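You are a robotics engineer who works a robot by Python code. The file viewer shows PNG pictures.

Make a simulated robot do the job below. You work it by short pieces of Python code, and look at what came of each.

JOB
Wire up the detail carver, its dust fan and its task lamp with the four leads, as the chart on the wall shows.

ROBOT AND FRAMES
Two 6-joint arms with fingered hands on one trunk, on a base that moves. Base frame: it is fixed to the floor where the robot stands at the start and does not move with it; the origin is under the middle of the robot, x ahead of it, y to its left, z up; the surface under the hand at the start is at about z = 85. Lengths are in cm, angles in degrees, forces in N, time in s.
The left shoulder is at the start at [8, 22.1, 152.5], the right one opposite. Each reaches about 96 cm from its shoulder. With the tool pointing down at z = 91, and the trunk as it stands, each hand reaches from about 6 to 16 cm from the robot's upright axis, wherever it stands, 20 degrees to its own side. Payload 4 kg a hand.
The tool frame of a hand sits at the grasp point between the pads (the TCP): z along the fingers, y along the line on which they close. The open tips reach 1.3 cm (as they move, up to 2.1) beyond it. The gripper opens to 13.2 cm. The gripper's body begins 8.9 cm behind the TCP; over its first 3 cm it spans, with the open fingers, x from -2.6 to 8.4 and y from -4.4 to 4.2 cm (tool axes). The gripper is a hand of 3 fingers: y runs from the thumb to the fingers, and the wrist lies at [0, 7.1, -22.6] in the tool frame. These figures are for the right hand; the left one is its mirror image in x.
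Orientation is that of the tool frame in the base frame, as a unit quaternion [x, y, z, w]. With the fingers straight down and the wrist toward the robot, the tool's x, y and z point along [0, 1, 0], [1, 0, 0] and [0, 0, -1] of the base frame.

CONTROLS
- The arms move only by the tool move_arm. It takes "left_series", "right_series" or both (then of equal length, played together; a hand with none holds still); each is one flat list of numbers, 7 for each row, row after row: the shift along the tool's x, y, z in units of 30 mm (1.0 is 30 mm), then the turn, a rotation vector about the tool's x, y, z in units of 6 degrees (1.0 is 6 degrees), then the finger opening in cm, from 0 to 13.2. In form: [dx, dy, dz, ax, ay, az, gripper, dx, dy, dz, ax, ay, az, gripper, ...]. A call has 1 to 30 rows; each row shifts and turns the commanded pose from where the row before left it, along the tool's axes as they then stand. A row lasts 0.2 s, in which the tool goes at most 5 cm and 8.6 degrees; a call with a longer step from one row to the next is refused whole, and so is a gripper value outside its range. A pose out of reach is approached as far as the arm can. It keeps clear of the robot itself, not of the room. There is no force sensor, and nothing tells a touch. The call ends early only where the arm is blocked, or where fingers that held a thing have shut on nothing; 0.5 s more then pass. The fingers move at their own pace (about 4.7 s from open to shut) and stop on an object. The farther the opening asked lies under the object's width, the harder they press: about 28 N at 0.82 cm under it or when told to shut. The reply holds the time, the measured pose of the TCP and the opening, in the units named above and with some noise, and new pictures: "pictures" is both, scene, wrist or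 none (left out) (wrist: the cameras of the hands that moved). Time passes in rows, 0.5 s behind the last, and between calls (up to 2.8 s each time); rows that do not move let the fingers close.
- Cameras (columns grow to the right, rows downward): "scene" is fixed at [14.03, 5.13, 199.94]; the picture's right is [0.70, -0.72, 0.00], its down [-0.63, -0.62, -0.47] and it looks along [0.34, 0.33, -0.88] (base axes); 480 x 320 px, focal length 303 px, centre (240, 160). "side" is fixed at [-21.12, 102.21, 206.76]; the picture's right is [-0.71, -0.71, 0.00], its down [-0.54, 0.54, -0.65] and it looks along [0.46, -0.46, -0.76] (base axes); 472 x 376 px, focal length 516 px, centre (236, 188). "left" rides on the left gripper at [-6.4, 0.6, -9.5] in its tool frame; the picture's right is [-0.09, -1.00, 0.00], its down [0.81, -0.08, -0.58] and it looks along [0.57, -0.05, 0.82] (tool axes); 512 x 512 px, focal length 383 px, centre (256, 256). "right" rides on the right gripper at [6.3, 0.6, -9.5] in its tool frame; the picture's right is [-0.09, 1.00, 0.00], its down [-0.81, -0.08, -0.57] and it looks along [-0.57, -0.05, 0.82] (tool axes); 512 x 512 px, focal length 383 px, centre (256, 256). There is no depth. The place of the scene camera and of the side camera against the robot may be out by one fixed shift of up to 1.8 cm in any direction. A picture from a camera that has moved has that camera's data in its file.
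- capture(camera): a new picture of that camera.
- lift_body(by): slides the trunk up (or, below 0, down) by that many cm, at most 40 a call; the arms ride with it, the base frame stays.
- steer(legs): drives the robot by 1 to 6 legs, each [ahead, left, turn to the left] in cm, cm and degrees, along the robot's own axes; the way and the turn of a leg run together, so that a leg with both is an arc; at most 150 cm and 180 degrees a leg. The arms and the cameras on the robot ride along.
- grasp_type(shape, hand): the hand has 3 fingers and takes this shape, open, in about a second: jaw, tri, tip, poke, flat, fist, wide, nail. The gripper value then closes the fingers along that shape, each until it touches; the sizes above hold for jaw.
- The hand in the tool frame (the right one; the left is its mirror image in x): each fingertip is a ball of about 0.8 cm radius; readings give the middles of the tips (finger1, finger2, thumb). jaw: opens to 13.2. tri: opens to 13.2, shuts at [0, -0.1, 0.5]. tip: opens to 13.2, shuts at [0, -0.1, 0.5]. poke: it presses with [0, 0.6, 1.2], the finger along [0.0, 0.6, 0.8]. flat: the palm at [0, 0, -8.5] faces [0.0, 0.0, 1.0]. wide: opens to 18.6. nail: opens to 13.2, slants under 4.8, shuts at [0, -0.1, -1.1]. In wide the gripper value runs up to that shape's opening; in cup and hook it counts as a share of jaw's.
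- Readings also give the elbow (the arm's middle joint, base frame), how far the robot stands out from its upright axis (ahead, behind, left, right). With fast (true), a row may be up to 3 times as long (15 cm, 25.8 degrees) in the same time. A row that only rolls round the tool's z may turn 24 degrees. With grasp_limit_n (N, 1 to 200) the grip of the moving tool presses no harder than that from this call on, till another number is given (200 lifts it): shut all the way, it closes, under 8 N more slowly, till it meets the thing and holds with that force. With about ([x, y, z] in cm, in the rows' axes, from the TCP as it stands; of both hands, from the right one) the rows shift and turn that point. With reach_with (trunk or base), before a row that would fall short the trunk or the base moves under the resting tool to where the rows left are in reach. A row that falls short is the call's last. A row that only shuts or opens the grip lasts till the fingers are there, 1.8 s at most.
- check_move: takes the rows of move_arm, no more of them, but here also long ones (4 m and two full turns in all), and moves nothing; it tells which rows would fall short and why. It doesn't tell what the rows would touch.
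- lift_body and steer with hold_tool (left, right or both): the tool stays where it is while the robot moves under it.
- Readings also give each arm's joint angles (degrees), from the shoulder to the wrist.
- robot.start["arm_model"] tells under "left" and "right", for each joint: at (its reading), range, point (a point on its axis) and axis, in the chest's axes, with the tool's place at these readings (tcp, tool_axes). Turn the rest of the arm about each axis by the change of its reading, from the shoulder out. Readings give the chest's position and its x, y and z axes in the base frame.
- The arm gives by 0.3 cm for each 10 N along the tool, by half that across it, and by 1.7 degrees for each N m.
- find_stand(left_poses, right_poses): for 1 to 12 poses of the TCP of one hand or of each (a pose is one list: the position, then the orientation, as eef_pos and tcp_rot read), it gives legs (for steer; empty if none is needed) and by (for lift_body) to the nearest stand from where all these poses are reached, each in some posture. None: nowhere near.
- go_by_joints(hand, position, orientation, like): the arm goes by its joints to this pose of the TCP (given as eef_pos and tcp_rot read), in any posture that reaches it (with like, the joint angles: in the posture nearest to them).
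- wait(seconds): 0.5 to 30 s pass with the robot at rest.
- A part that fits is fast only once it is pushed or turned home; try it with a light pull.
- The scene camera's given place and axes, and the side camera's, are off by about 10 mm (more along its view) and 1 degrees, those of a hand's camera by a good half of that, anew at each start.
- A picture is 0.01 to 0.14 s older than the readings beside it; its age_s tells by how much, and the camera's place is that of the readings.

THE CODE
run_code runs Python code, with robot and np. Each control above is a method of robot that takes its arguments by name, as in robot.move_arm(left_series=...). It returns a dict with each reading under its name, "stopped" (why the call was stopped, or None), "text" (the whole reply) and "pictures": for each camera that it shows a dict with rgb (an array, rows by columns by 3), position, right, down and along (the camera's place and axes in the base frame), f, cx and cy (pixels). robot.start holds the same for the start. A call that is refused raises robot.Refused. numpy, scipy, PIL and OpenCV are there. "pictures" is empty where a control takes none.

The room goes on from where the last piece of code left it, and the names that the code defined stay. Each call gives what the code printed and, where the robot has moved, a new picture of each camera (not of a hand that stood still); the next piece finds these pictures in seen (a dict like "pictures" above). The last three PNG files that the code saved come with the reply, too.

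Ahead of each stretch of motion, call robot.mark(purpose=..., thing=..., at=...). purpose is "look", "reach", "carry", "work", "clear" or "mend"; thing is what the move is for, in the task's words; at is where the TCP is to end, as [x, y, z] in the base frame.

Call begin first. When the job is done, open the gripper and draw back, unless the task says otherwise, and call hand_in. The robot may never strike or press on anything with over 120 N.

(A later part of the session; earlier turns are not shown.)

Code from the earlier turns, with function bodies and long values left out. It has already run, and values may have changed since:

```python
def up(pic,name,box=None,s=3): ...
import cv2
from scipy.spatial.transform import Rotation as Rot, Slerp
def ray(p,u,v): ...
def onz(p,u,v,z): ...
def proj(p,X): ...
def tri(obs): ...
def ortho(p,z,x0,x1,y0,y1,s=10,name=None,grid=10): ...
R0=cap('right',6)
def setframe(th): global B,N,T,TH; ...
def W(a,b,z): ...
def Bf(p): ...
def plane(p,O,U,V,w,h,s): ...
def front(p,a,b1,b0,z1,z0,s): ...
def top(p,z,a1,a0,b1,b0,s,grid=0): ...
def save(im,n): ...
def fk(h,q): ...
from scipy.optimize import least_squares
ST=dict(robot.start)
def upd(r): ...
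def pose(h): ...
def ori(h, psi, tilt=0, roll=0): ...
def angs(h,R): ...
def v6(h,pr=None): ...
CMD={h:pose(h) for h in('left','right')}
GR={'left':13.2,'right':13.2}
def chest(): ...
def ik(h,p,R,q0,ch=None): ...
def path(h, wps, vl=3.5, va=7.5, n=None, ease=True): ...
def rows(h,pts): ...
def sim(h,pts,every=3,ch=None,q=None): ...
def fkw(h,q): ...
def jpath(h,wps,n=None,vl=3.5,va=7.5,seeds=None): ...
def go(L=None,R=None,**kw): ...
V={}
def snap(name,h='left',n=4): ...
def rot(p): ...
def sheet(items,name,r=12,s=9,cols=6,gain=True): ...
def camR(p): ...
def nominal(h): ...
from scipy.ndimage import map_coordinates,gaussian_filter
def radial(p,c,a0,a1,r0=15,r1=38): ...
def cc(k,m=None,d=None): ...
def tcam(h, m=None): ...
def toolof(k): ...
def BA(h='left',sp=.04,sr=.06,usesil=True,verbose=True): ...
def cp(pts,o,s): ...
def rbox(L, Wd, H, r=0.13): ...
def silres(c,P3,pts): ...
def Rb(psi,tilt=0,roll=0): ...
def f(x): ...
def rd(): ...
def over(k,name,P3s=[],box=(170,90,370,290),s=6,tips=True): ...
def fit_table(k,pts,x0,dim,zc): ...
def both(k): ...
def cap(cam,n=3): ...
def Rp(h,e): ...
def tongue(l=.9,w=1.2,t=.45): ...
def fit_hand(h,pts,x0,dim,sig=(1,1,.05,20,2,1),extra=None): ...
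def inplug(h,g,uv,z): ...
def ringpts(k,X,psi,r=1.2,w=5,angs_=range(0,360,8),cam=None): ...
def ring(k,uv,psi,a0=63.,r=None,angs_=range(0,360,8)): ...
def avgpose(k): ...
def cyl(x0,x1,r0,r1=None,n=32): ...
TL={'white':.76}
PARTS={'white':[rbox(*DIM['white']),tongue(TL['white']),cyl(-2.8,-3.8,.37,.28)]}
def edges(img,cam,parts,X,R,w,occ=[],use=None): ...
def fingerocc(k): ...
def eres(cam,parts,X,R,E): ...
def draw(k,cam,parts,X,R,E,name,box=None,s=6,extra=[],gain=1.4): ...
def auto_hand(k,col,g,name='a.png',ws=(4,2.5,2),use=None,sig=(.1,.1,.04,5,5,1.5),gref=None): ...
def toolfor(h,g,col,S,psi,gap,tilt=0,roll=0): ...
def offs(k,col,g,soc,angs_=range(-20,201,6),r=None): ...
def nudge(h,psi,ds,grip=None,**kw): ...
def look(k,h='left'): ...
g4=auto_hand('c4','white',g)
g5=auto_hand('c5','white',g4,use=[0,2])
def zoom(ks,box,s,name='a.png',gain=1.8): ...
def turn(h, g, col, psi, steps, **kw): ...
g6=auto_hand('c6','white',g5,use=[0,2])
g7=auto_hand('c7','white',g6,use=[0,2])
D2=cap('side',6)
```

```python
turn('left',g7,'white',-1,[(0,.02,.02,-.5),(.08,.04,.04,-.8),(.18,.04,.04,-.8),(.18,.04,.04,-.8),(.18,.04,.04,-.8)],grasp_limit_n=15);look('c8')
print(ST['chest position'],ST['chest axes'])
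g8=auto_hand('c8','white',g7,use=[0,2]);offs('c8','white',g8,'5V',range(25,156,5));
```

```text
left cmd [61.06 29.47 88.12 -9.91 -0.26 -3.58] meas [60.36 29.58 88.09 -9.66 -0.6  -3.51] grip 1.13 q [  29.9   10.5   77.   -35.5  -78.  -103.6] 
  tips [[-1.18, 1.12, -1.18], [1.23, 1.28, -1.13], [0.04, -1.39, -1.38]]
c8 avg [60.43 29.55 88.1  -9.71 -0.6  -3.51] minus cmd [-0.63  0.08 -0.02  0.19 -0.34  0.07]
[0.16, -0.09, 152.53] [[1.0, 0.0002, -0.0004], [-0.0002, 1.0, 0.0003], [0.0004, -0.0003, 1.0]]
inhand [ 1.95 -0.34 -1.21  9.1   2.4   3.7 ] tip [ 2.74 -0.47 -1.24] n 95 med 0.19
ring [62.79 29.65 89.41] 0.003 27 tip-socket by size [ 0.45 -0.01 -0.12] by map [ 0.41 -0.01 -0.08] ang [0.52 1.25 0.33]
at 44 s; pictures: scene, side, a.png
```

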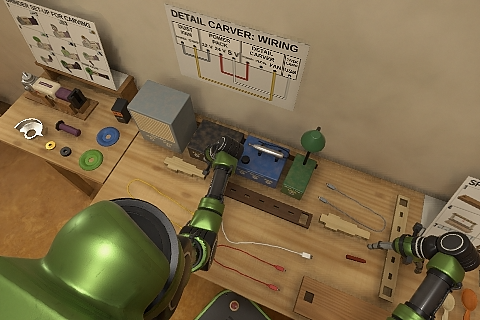

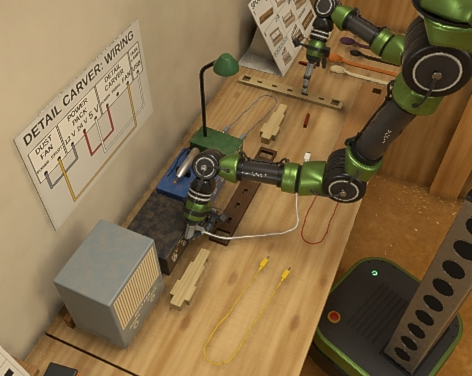

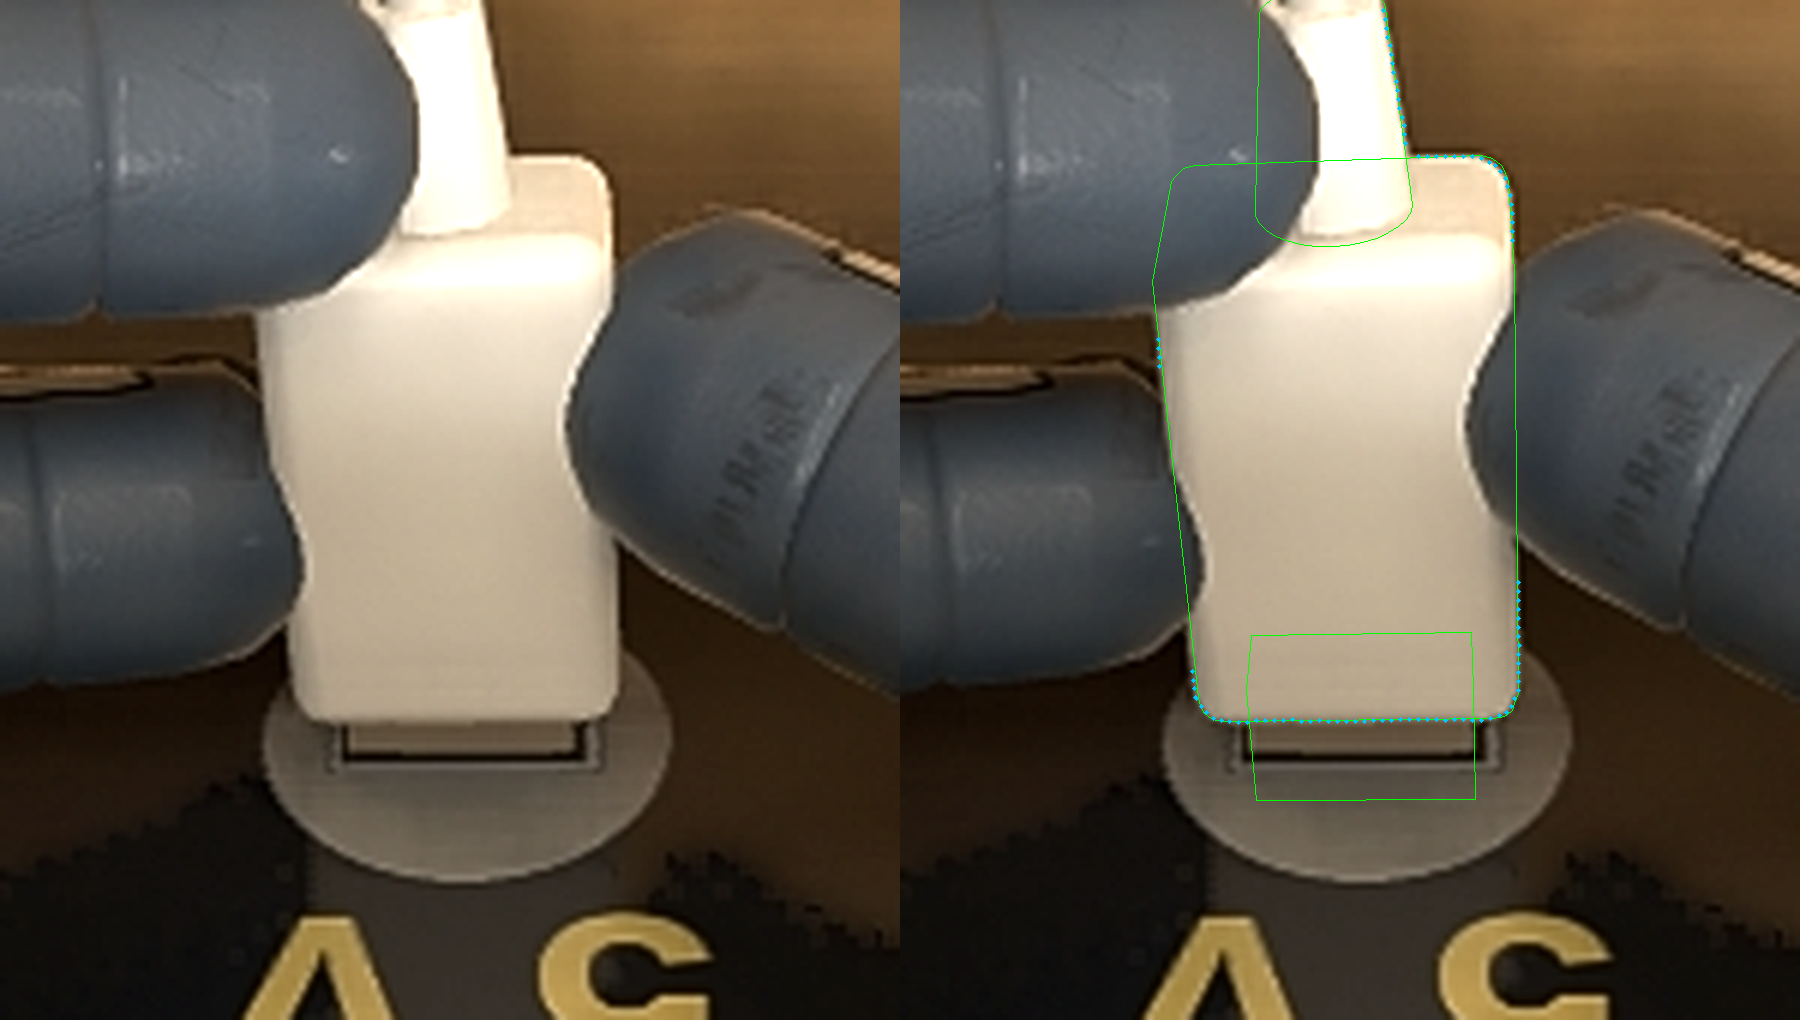

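```python
snap('c8b',n=6);im=np.clip(255*(V['c8b']['rgb']/255.)**.55,0,255).astype(np.uint8);up(im,'a.png',None,2.5)
im=np.clip(255*(V['c3']['rgb']/255.)**.55,0,255).astype(np.uint8);up(im,'b.png',None,2.5)
S2=cap('scene',6);up(S2,'c.png',(170,120,260,200),12)
```

```text
at 44 s; pictures: a.png, b.png, c.png
```

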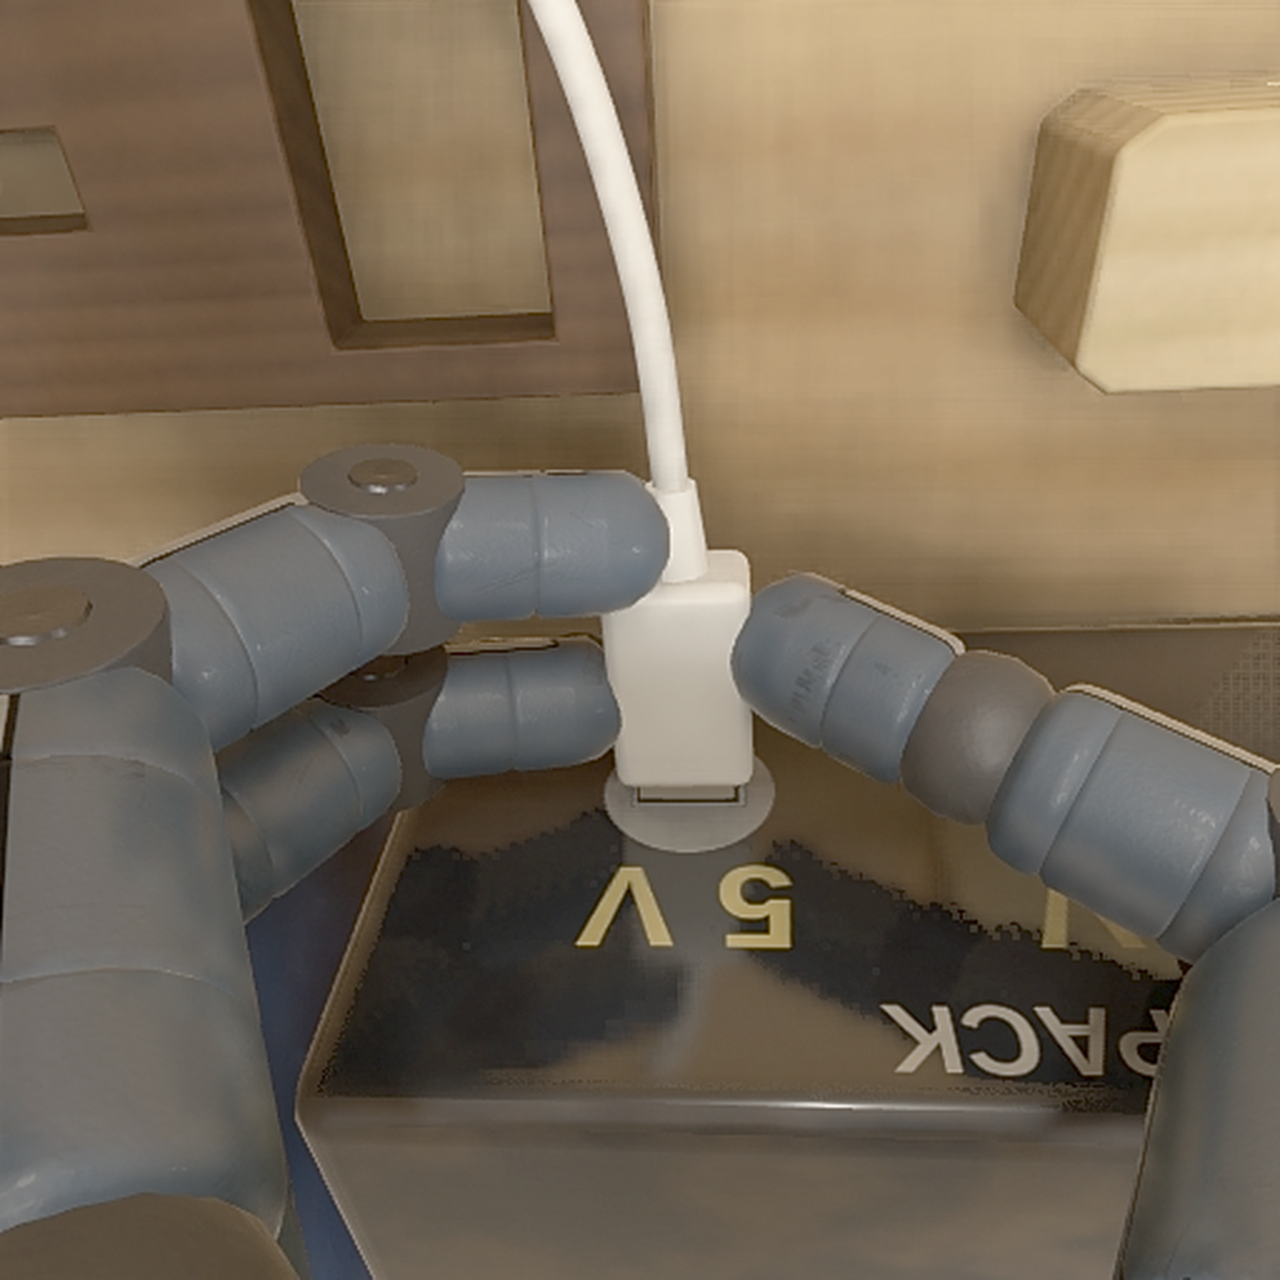

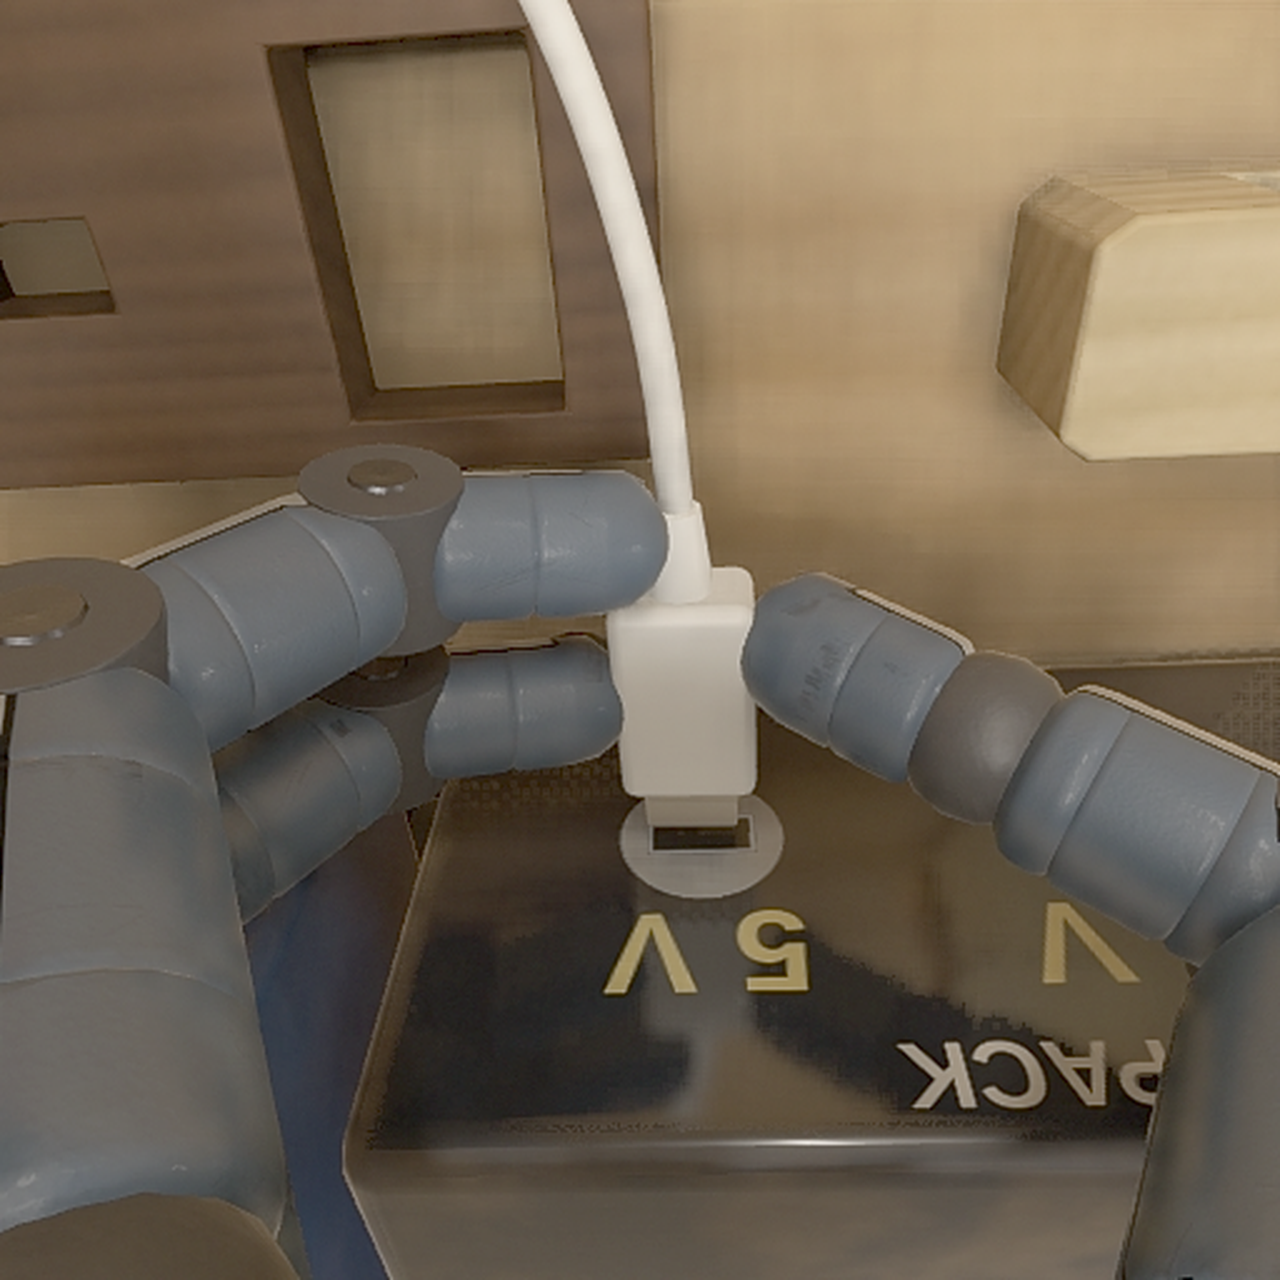

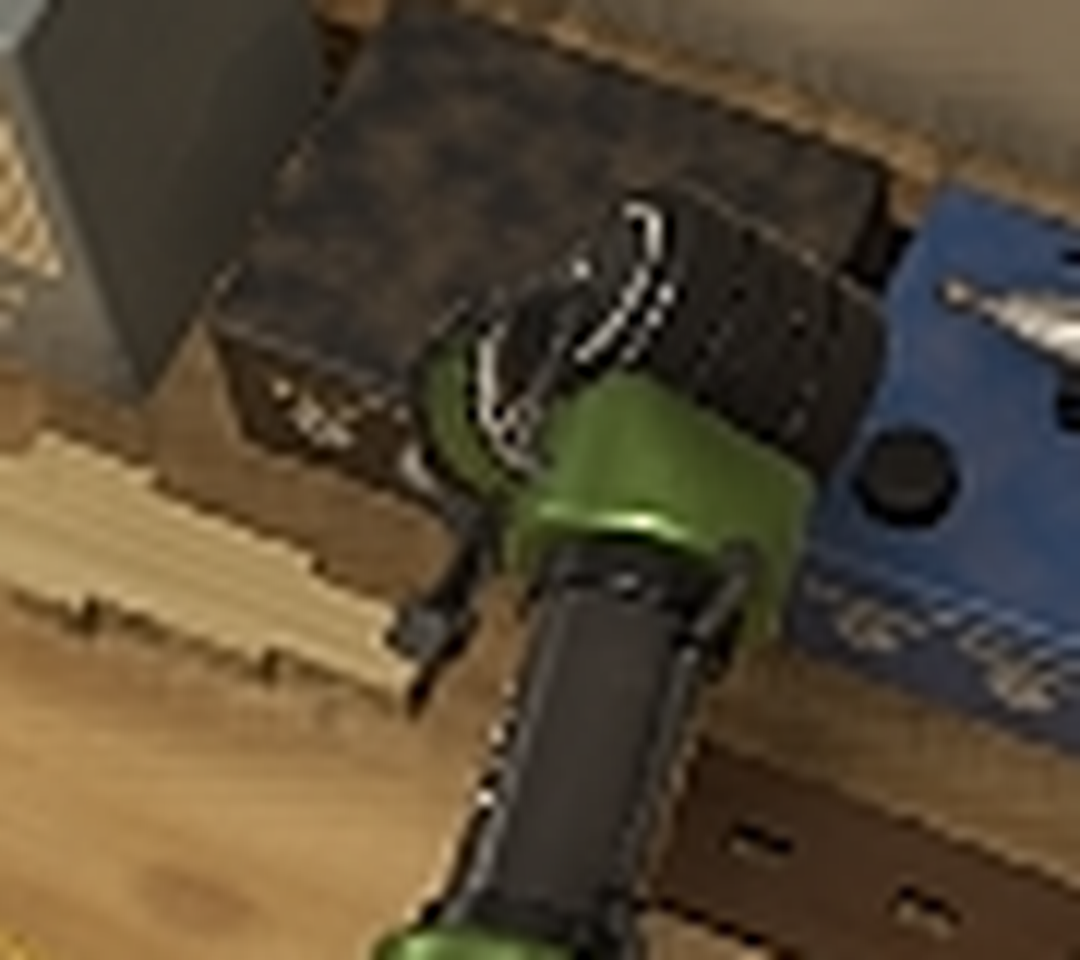

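```python
turn('left',g8,'white',-1,[(-.25,0,.0),(-.5,0,.02),(-.72,0,.04)]);look('c9')
print(ST['chest position'],ST['chest axes'])
g9=auto_hand('c9','white',g8,use=[0,2]);offs('c9','white',g9,'5V',range(25,156,5));
```

```text
left cmd [60.34 29.48 88.16 -9.91 -0.26 -3.58] meas [60.31 29.5  88.29 -9.88 -0.49 -3.64] grip 1.13 q [  30.     9.8   78.3  -35.4  -78.1 -103.8] 
  tips [[-1.18, 1.12, -1.18], [1.23, 1.28, -1.13], [0.04, -1.39, -1.38]]
c9 avg [60.31 29.56 88.24 -9.82 -0.49 -3.6 ] minus cmd [-0.04  0.07  0.08  0.08 -0.24 -0.03]
[0.31, 0.18, 152.46] [[1.0, -0.0003, -0.002], [0.0003, 1.0, -0.0005], [0.002, 0.0005, 1.0]]
inhand [ 1.98 -0.35 -1.2   9.03  2.02  3.93] tip [ 2.77 -0.48 -1.23] n 95 med 0.1
ring [62.81 29.65 89.41] 0.002 27 tip-socket by size [ 0.33 -0.01  0.01] by map [ 0.3  -0.01  0.05] ang [0.32 0.96 0.45]
at 45 s; pictures: scene, side, a.png
```

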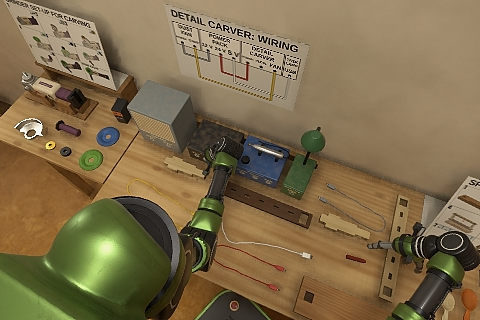

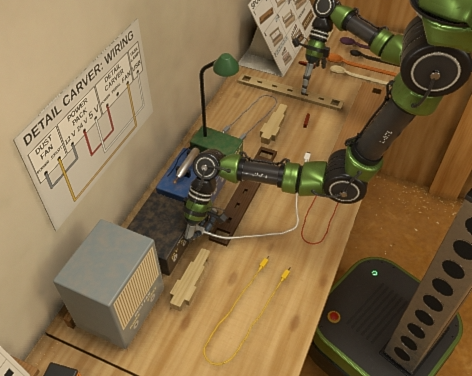

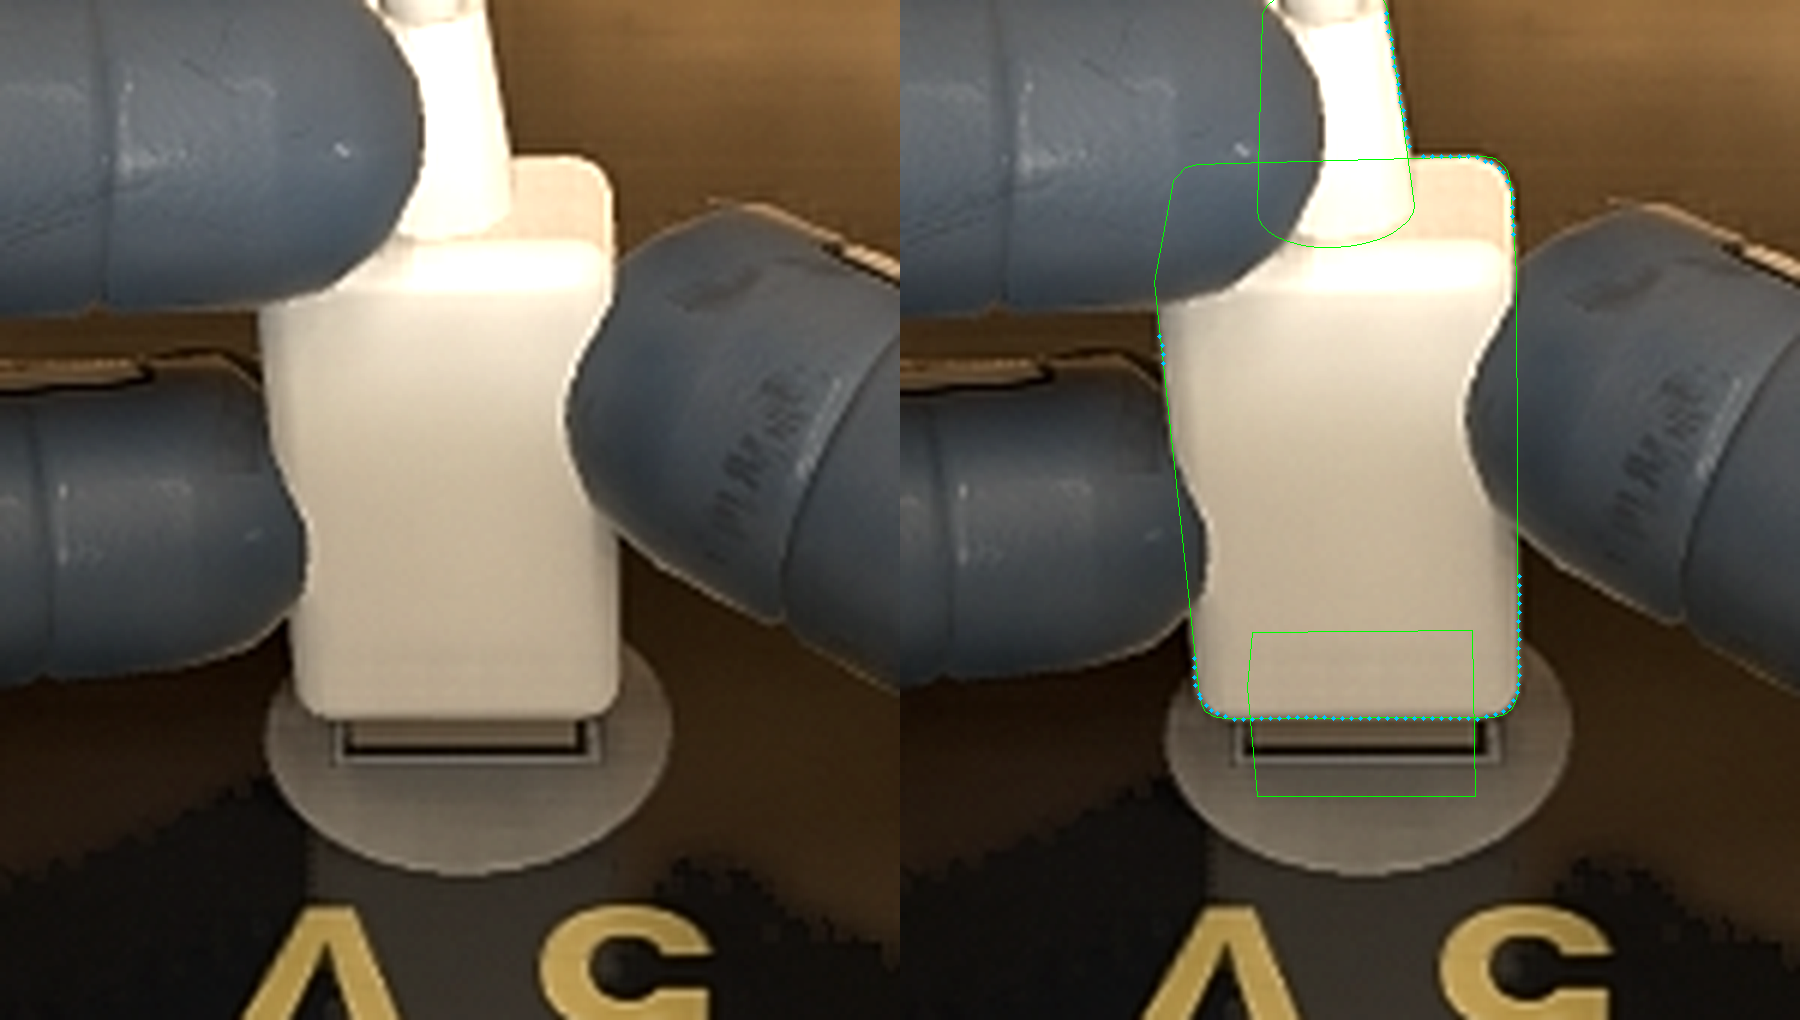

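```python
def turn(h,g,col,psi,steps,at=None,**kw):
    p,R=CMD[h];tip=p+R@(g[:3]+Rp(h,g[3:])[:,0]*(TL[col] if at is None else at));Rs=Rb(psi);pts=[]
    for d in steps:
        d=np.array(list(d)+[0]*(6-len(d)),float);Q=Rs@Rot.from_euler('ZYX',d[3:]*[1,-1,1],degrees=True).as_matrix()@Rs.T
        pts.append(np.r_[v6(h,(tip+Rs@d[:3]+Q@(p-tip),Q@R)),GR[h]])
    return go(**{'L' if h=='left' else 'R':pts},**kw)
turn('left',g9,'white',-1,[(0,0,0,1.3,1),(.1,0,0,2.6,2),(.3,0,0,2.6,2),(.5,0,0,2.6,2),(.65,0,0,2.6,2)],at=-1.4);look('c10')
print(ST['chest position'],ST['chest axes'])
g10=auto_hand('c10','white',g9,use=[0,2]);offs('c10','white',g10,'5V',range(30,151,5));
```

```text
left cmd [61.04 29.45 88.14 -7.31  1.72 -3.27] meas [60.48 29.46 88.19 -7.52  1.58 -3.08] grip 1.12 q [  29.9    9.3   78.7  -35.8  -77.7 -100.5] 
  tips [[-1.22, 0.97, -1.28], [1.23, 1.28, -1.13], [0.04, -1.39, -1.38]]
c10 avg [60.48 29.51 88.13 -7.4   1.55 -3.08] minus cmd [-0.56  0.06 -0.01 -0.09 -0.16  0.19]
[0.17, 0.05, 152.52] [[1.0, 0.0002, -0.0009], [-0.0002, 1.0, 0.0002], [0.0009, -0.0002, 1.0]]
inhand [ 1.96 -0.28 -1.12  7.42 -0.57  4.05] tip [ 2.75 -0.38 -1.11] n 88 med 0.11
ring [62.87 29.61 89.32] 0.002 25 tip-socket by size [ 0.37 -0.01 -0.03] by map [ 0.4  -0.01 -0.07] ang [0.98 0.58 0.79]
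at 46 s; pictures: scene, side, a.png
```

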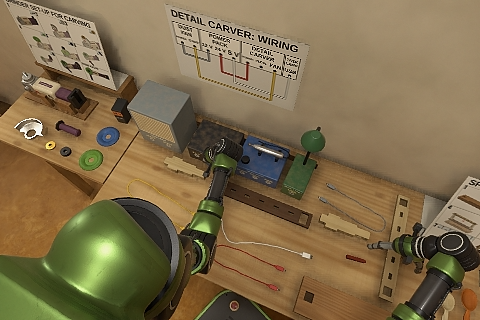

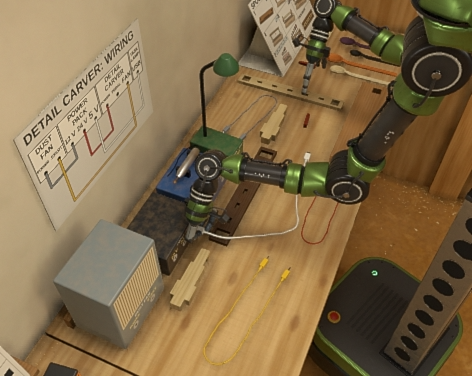

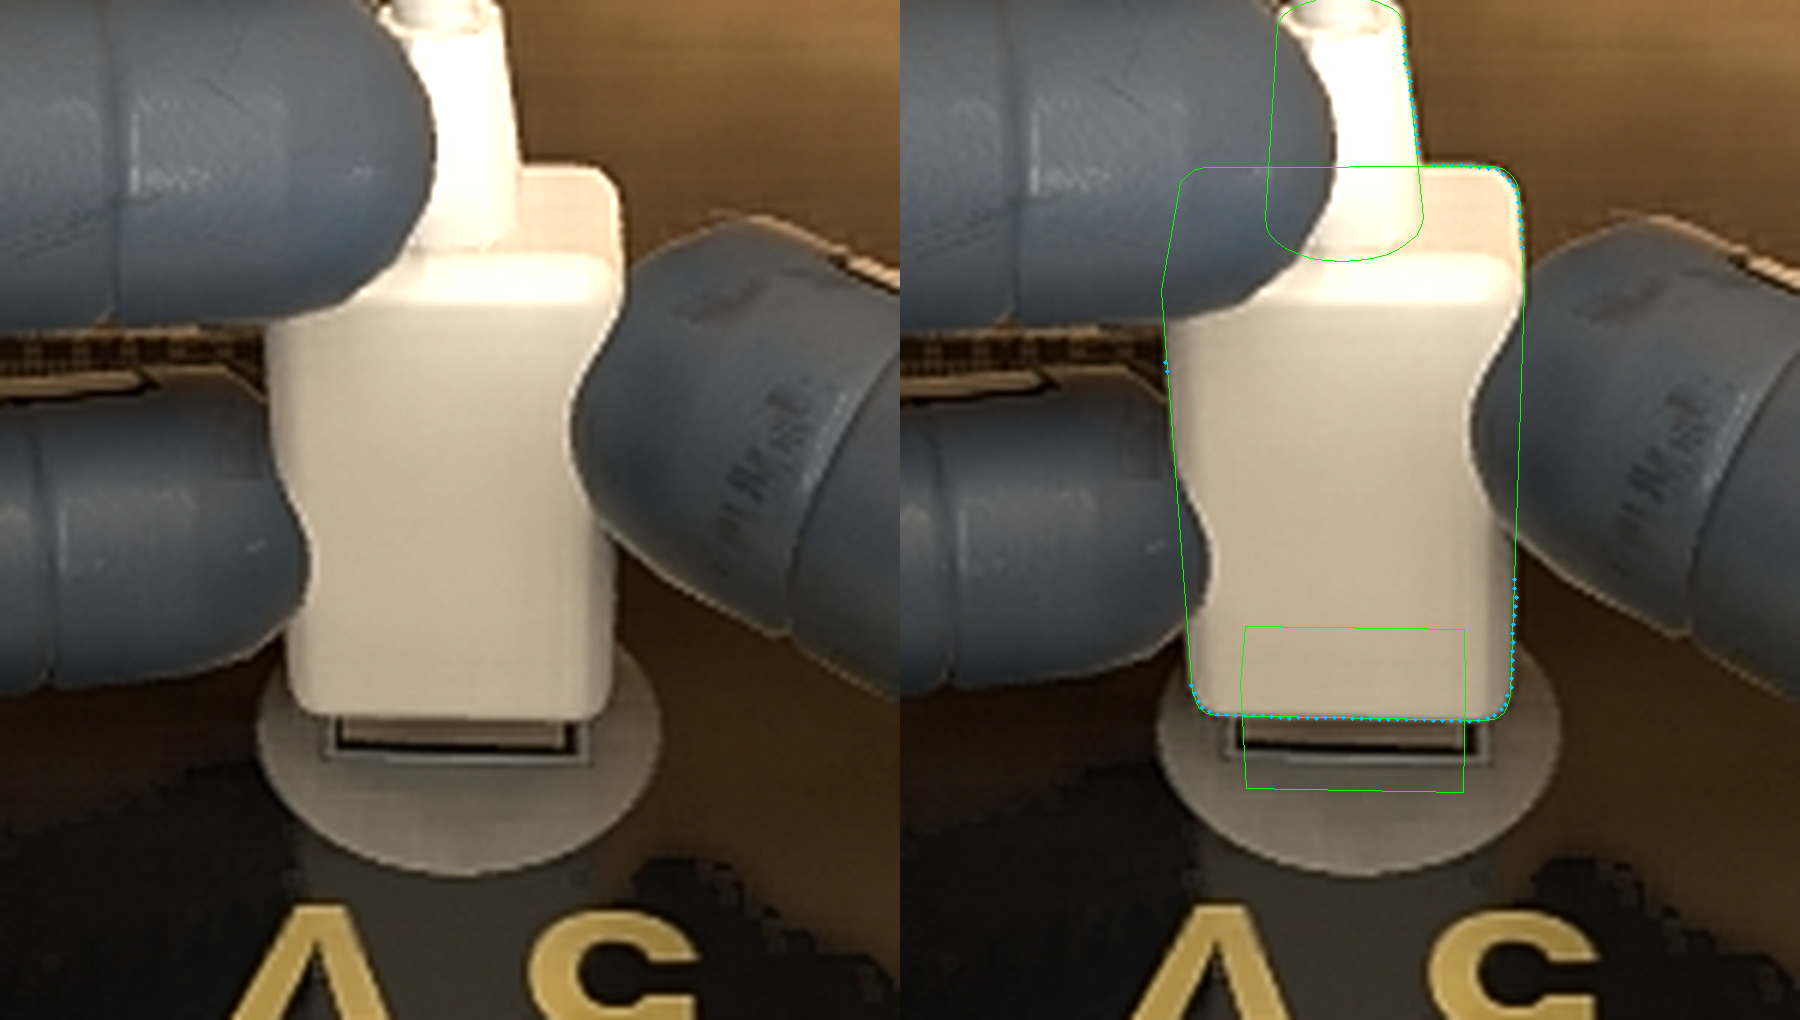

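```python
turn('left',g10,'white',-1,[(-.3,0,0),(-.62,0,0)])
turn('left',g10,'white',-1,[(0,0,0),(0,0,0),(-.12,0,0),(-.25,0,0),(-.38,0,0)],grasp_limit_n=2.5);look('c11')
print(ST['chest position'],ST['chest axes'])
g11=auto_hand('c11','white',g10,use=[0,2],ws=(8,4,2),sig=(.5,.2,.05,5,5,1.5));offs('c11','white',g11,'5V',range(30,151,5));
```

```text
left cmd [60.42 29.46 88.14 -7.31  1.72 -3.27] meas [60.46 29.46 88.19 -7.4   1.8  -3.11] grip 1.12 q [  30.     8.9   79.3  -35.7  -77.7 -100.6] 
  tips [[-1.22, 0.97, -1.28], [1.23, 1.28, -1.13], [0.04, -1.39, -1.38]]
left cmd [60.04 29.46 88.14 -7.31  1.72 -3.27] meas [60.22 29.54 88.25 -7.4   1.95 -2.9 ] grip 1.04 q [  30.1    8.3   80.3  -35.7  -77.8 -100.7] 
  tips [[-1.25, 1.07, -1.06], [1.16, 1.4, -1.02], [-0.06, -1.52, -1.17]]
c11 avg [60.21 29.56 88.24 -7.42  1.97 -2.95] minus cmd [ 0.17  0.1   0.11 -0.12  0.26  0.32]
[0.45, -0.01, 152.55] [[1.0, -0.0002, -0.003], [0.0002, 1.0, -0.0006], [0.003, 0.0006, 1.0]]
inhand [ 2.03 -0.29 -1.05  7.2  -2.12  3.35] tip [ 2.83 -0.39 -1.02] n 101 med 0.1
ring [62.66 29.66 89.41] 0.002 25 tip-socket by size [ 0.38 -0.01 -0.07] by map [ 0.26 -0.01  0.05] ang [ 0.65 -0.53  0.17]
at 48 s; pictures: scene, side, a.png
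```

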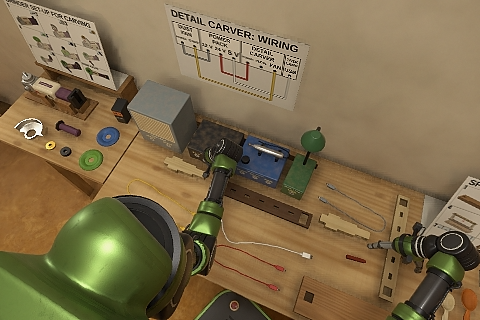

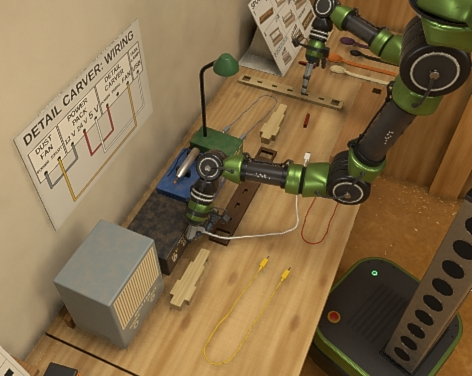

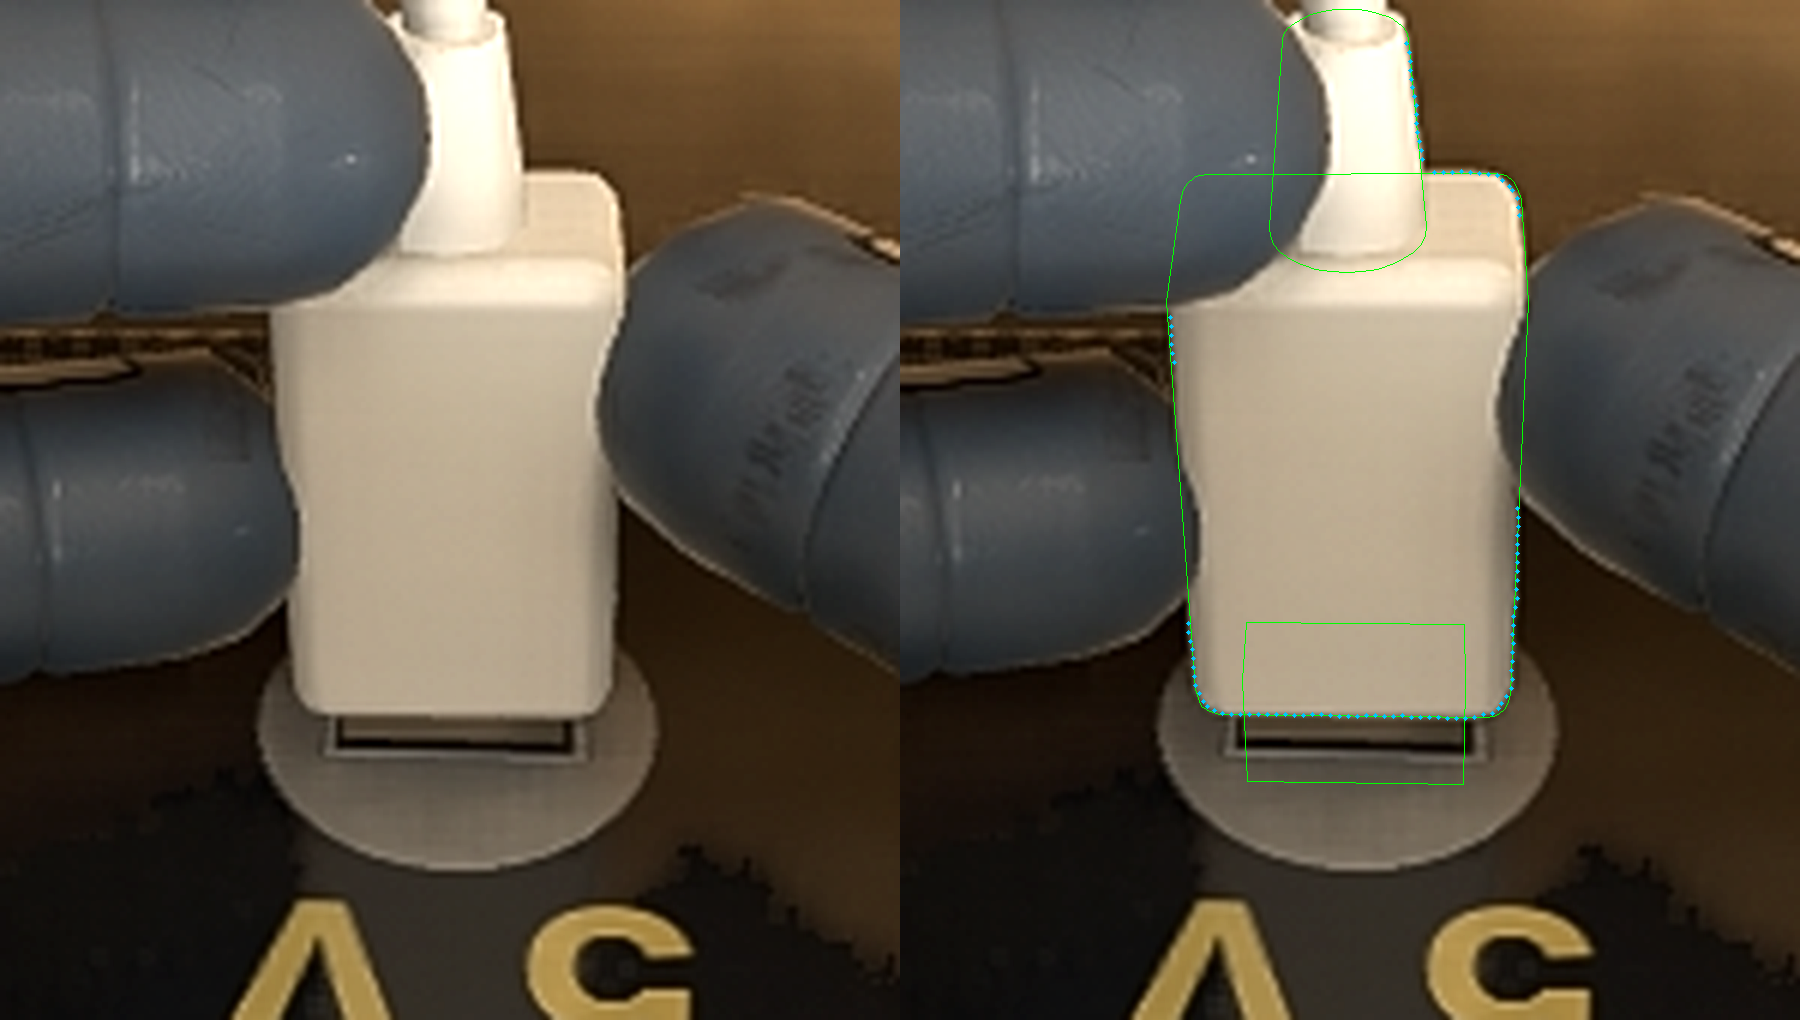

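```python
import matplotlib
```

```text
Traceback (most recent call last):
  File "code51", line 2, in <module>
    import matplotlib
ModuleNotFoundError: No module named 'matplotlib'
at 48 s; pictures: none, as the robot has not moved
```

```python
tiles=[]
for k,gg in[('c4',g4),('c5',g5),('c6',g6),('c7b',g7),('c8b',g8),('c9',g9),('c10',g10),('c11',g11)]:
    tc=dict(tcam('left'),rgb=V[k]['rgb']);R=Rp('left',gg[3:])
    t=plane(tc,gg[:3]+R@[0,-.9,.225],R[:,1],R[:,0],1.8,1.2,200);t=np.clip(t*1.7,0,255).astype(np.uint8)
    pr=t[:,120:240].astype(float).mean((1,2));d=np.gradient(gaussian_filter(pr,2))
    from scipy.signal import find_peaks
    pk=find_peaks(-d,height=.8,distance=12)[0];print(k,pk/200,np.diff(pk)/200)
    cv2.putText(t,k,(2,14),0,.5,(0,255,0),1);tiles.append(t)
save(np.vstack([np.hstack(tiles[:4]),np.hstack(tiles[4:])]),'a.png')
save(top(R0,86.05,51,47,-10,-15,200,1),'b.png')
```

```text
c4 [0.23 0.8  1.  ] [0.56 0.2 ]
c5 [0.24 0.72 0.84] [0.48 0.12]
c6 [0.26 0.55 0.7 ] [0.29 0.15]
c7b [0.21 0.48 0.62] [0.27 0.14]
c8b [0.23 0.46 0.57] [0.23 0.12]
c9 [0.23 0.42 0.55] [0.2  0.13]
c10 [0.24 0.43 0.58] [0.2  0.14]
c11 [0.26 0.46 0.59] [0.2  0.14]
at 48 s; pictures: a.png, b.png
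```

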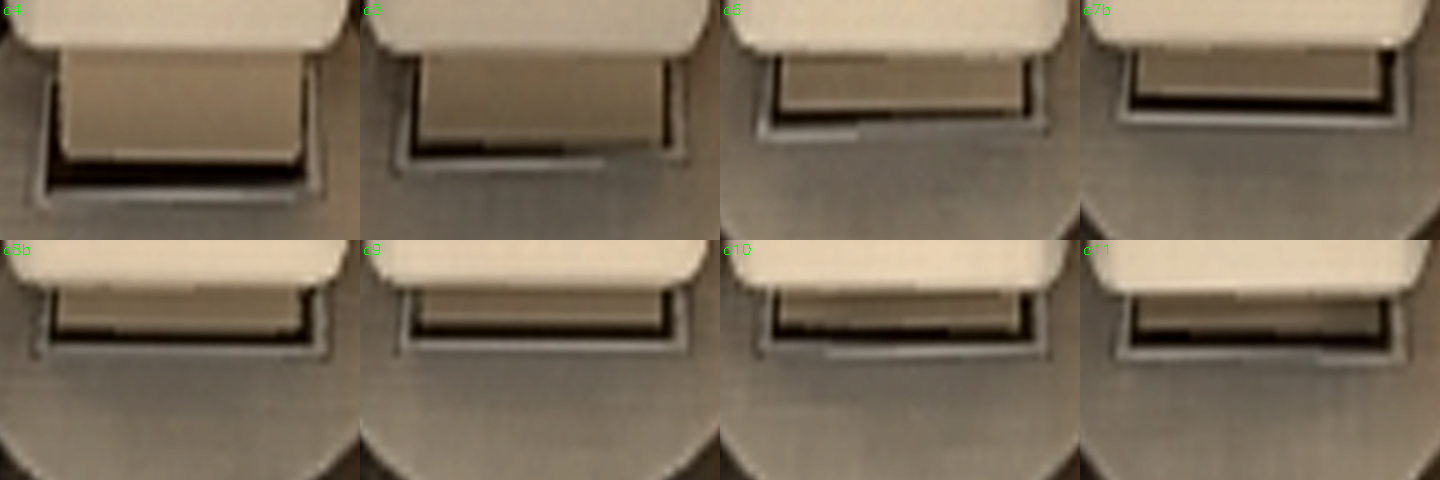

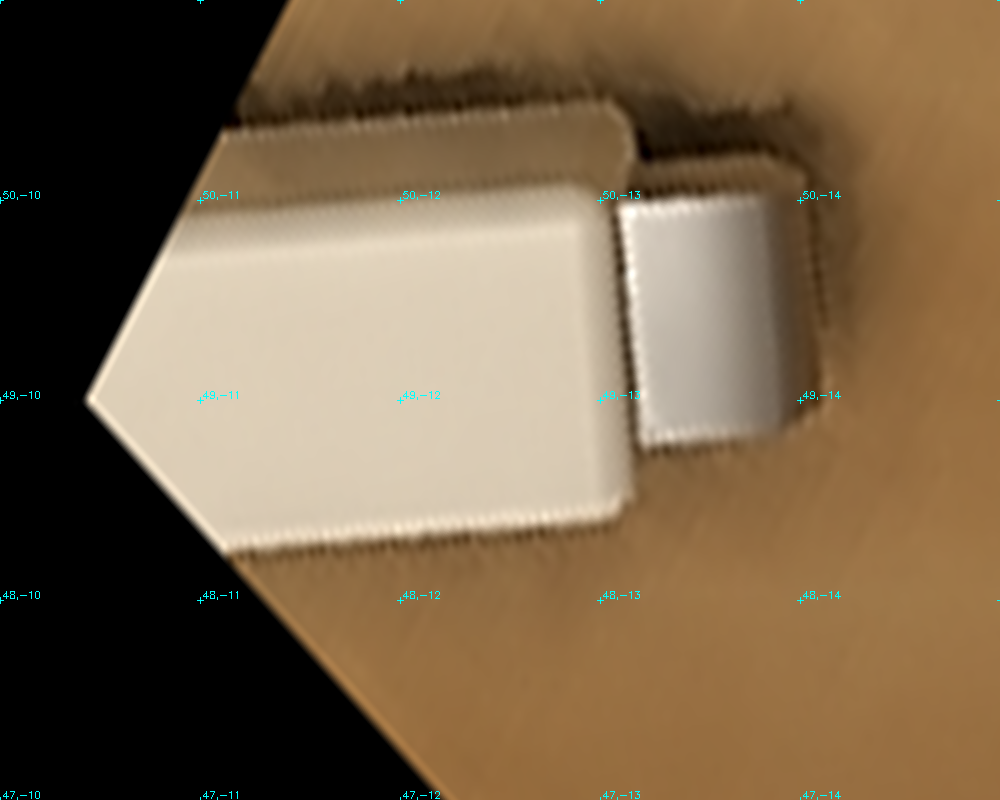

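```python
def auto_table(k,col,x0,zc,name='a.png',ws=(7,4,2.5,2),use=(0,2),free=False):
    c=cc(k);parts=PARTS[col];x=np.array(list(x0)+[0,0],float)[:5]
    for w in ws:
        E=edges(V[k]['rgb'],c,parts,W(x[0],x[1],zc),Rb(*x[2:5]),w,fingerocc(k),use)
        def f(y):
            r=eres(c,parts,W(y[0],y[1],zc),Rb(*y[2:5]),E)/(w/4);return np.r_[np.sign(r)*np.sqrt(np.log1p(r*r)),y[3:]/(3 if free else .01)]
        x=least_squares(f,x).x
    print('table plug',x,'n',len(E),'med',np.median(abs(eres(c,parts,W(x[0],x[1],zc),Rb(*x[2:5]),E))).round(2))
    if name:draw(k,c,parts,W(x[0],x[1],zc),Rb(*x[2:5]),E,name)
    return x
def guess(k,rear,frontpt,z):
    A_=Bf(onz(cc(k),*rear,z));B_=Bf(onz(cc(k),*frontpt,z));return [B_[0],B_[1],np.degrees(np.arctan2(*(B_-A_)[1::-1]))]
print(guess('b1',(112,160),(117,216),86.39))
robot.mark(purpose='clear',thing='white plug in the 5 V socket',at=W(59,29,92).round(1).tolist())
x=v6('left',CMD['left'])
go([np.r_[x+[.15,0,0,0,0,0],3.0],np.r_[x+[.15,0,0,0,0,0],3.0]],grasp_limit_n=6);look('c12');up(V['c12'],'a.png',(150,180,400,400),4)
```

```text
[np.float64(42.71338808276974), np.float64(-13.674197637440932), np.float64(-88.51926392989883)]
left cmd [60.19 29.46 88.14 -7.31  1.72 -3.27] meas [60.28 29.58 88.12 -7.28  1.91 -3.13] grip 2.97 q [  30.2    8.4   80.   -35.7  -77.7 -100.6] 
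  tips [[-1.25, 2.19, -1.13], [1.23, 2.27, -1.17], [0.0, -2.39, -1.21]]
c12 avg [60.29 29.6  88.16 -7.31  1.84 -3.08] minus cmd [ 0.1   0.13  0.02 -0.    0.12  0.19]
at 49 s; pictures: scene, left, side, a.png
```

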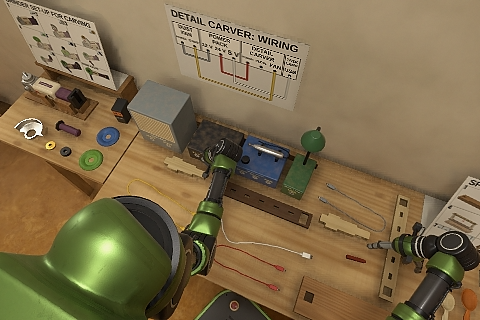

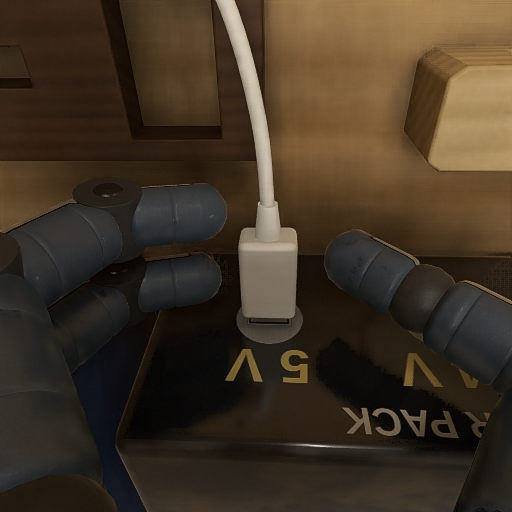

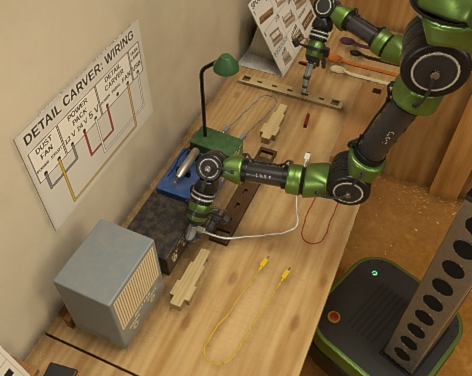

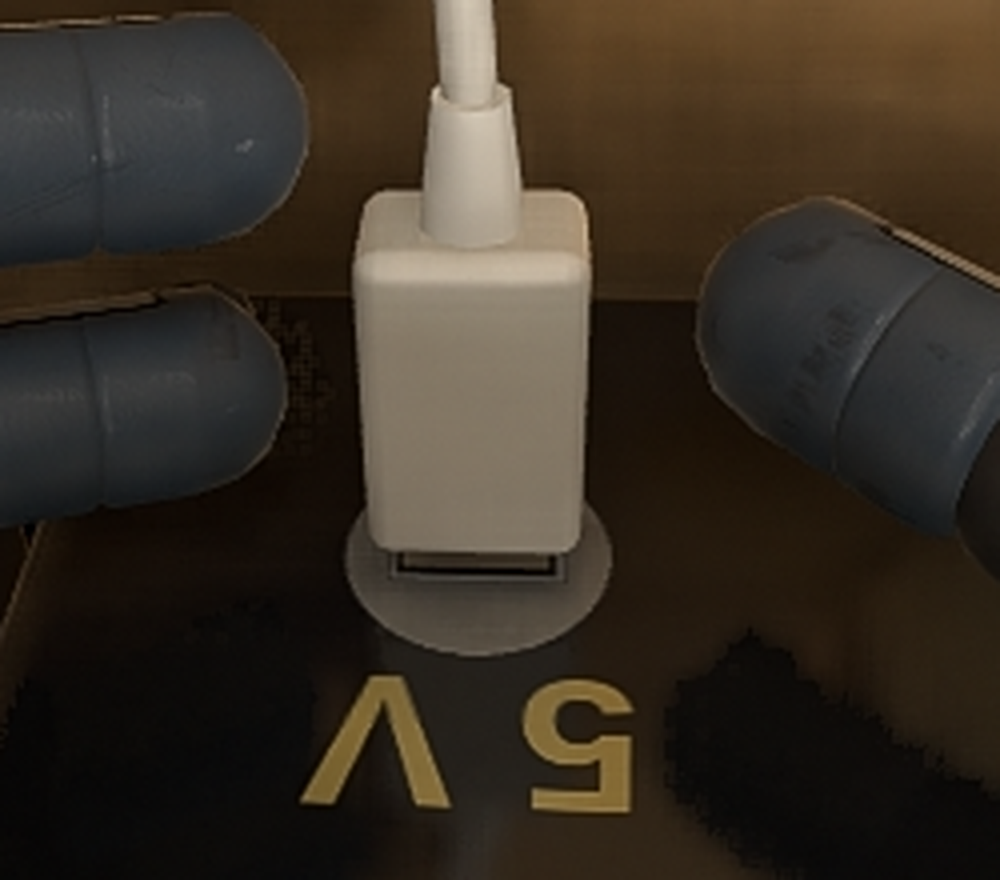

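```python
robot.mark(purpose='reach',thing='white lead, second plug',at=W(42.6,-11.5,84.8).round(1).tolist())
pl=path('left',[[58.8,29.2,91.8,-9,2,-2,3],[52,16,95,-36,1,0,3],[44.5,-4,92,-80,0,0,3],[42.6,-11,87.6,-92,0,0,3]]);sim('left',pl,5)
go(pl);look('d1')
```

```text
0 [59.7 29.4 89.8 -7.7  1.9 -2.7] q [  30.    8.   83.  -36.  -80. -102.] e0.00 elb [ 24.  19. 116.] wr [ 58.  24. 113.]
5 [ 52.4  17.   95.  -34.    1.1  -0. ] q [  11.   -7.  108.  -36.  -83. -114.] e0.00 elb [ 14.  18. 115.] wr [ 48.  11. 118.]
10 [ 46.1   1.   93.2 -69.7   0.1   0. ] q [ -16.  -12.  109.  -34.  -76. -120.] e0.00 elb [ 12.  20. 115.] wr [ 39.  -1. 116.]
15 [ 42.6 -11.   87.6 -92.    0.    0. ] q [ -33.   -5.   93.  -34.  -66. -119.] e0.00 elb [ 16.  17. 115.] wr [ 36. -11. 110.]
left cmd [ 42.6 -11.   87.6 -92.   -0.    0. ] meas [ 42.59 -10.93  87.8  -92.07  -0.13   0.19] grip 3.02 q [ -33.5   -5.4   94.3  -34.6  -66.4 -119. ] 
  tips [[-1.17, 2.32, -1.1], [1.23, 2.27, -1.17], [0.0, -2.39, -1.21]]
d1 avg [ 42.6  -10.93  87.73 -91.98  -0.18   0.24] minus cmd [ 0.    0.07  0.13  0.02 -0.18  0.24]
at 53 s; pictures: scene, left, side
```

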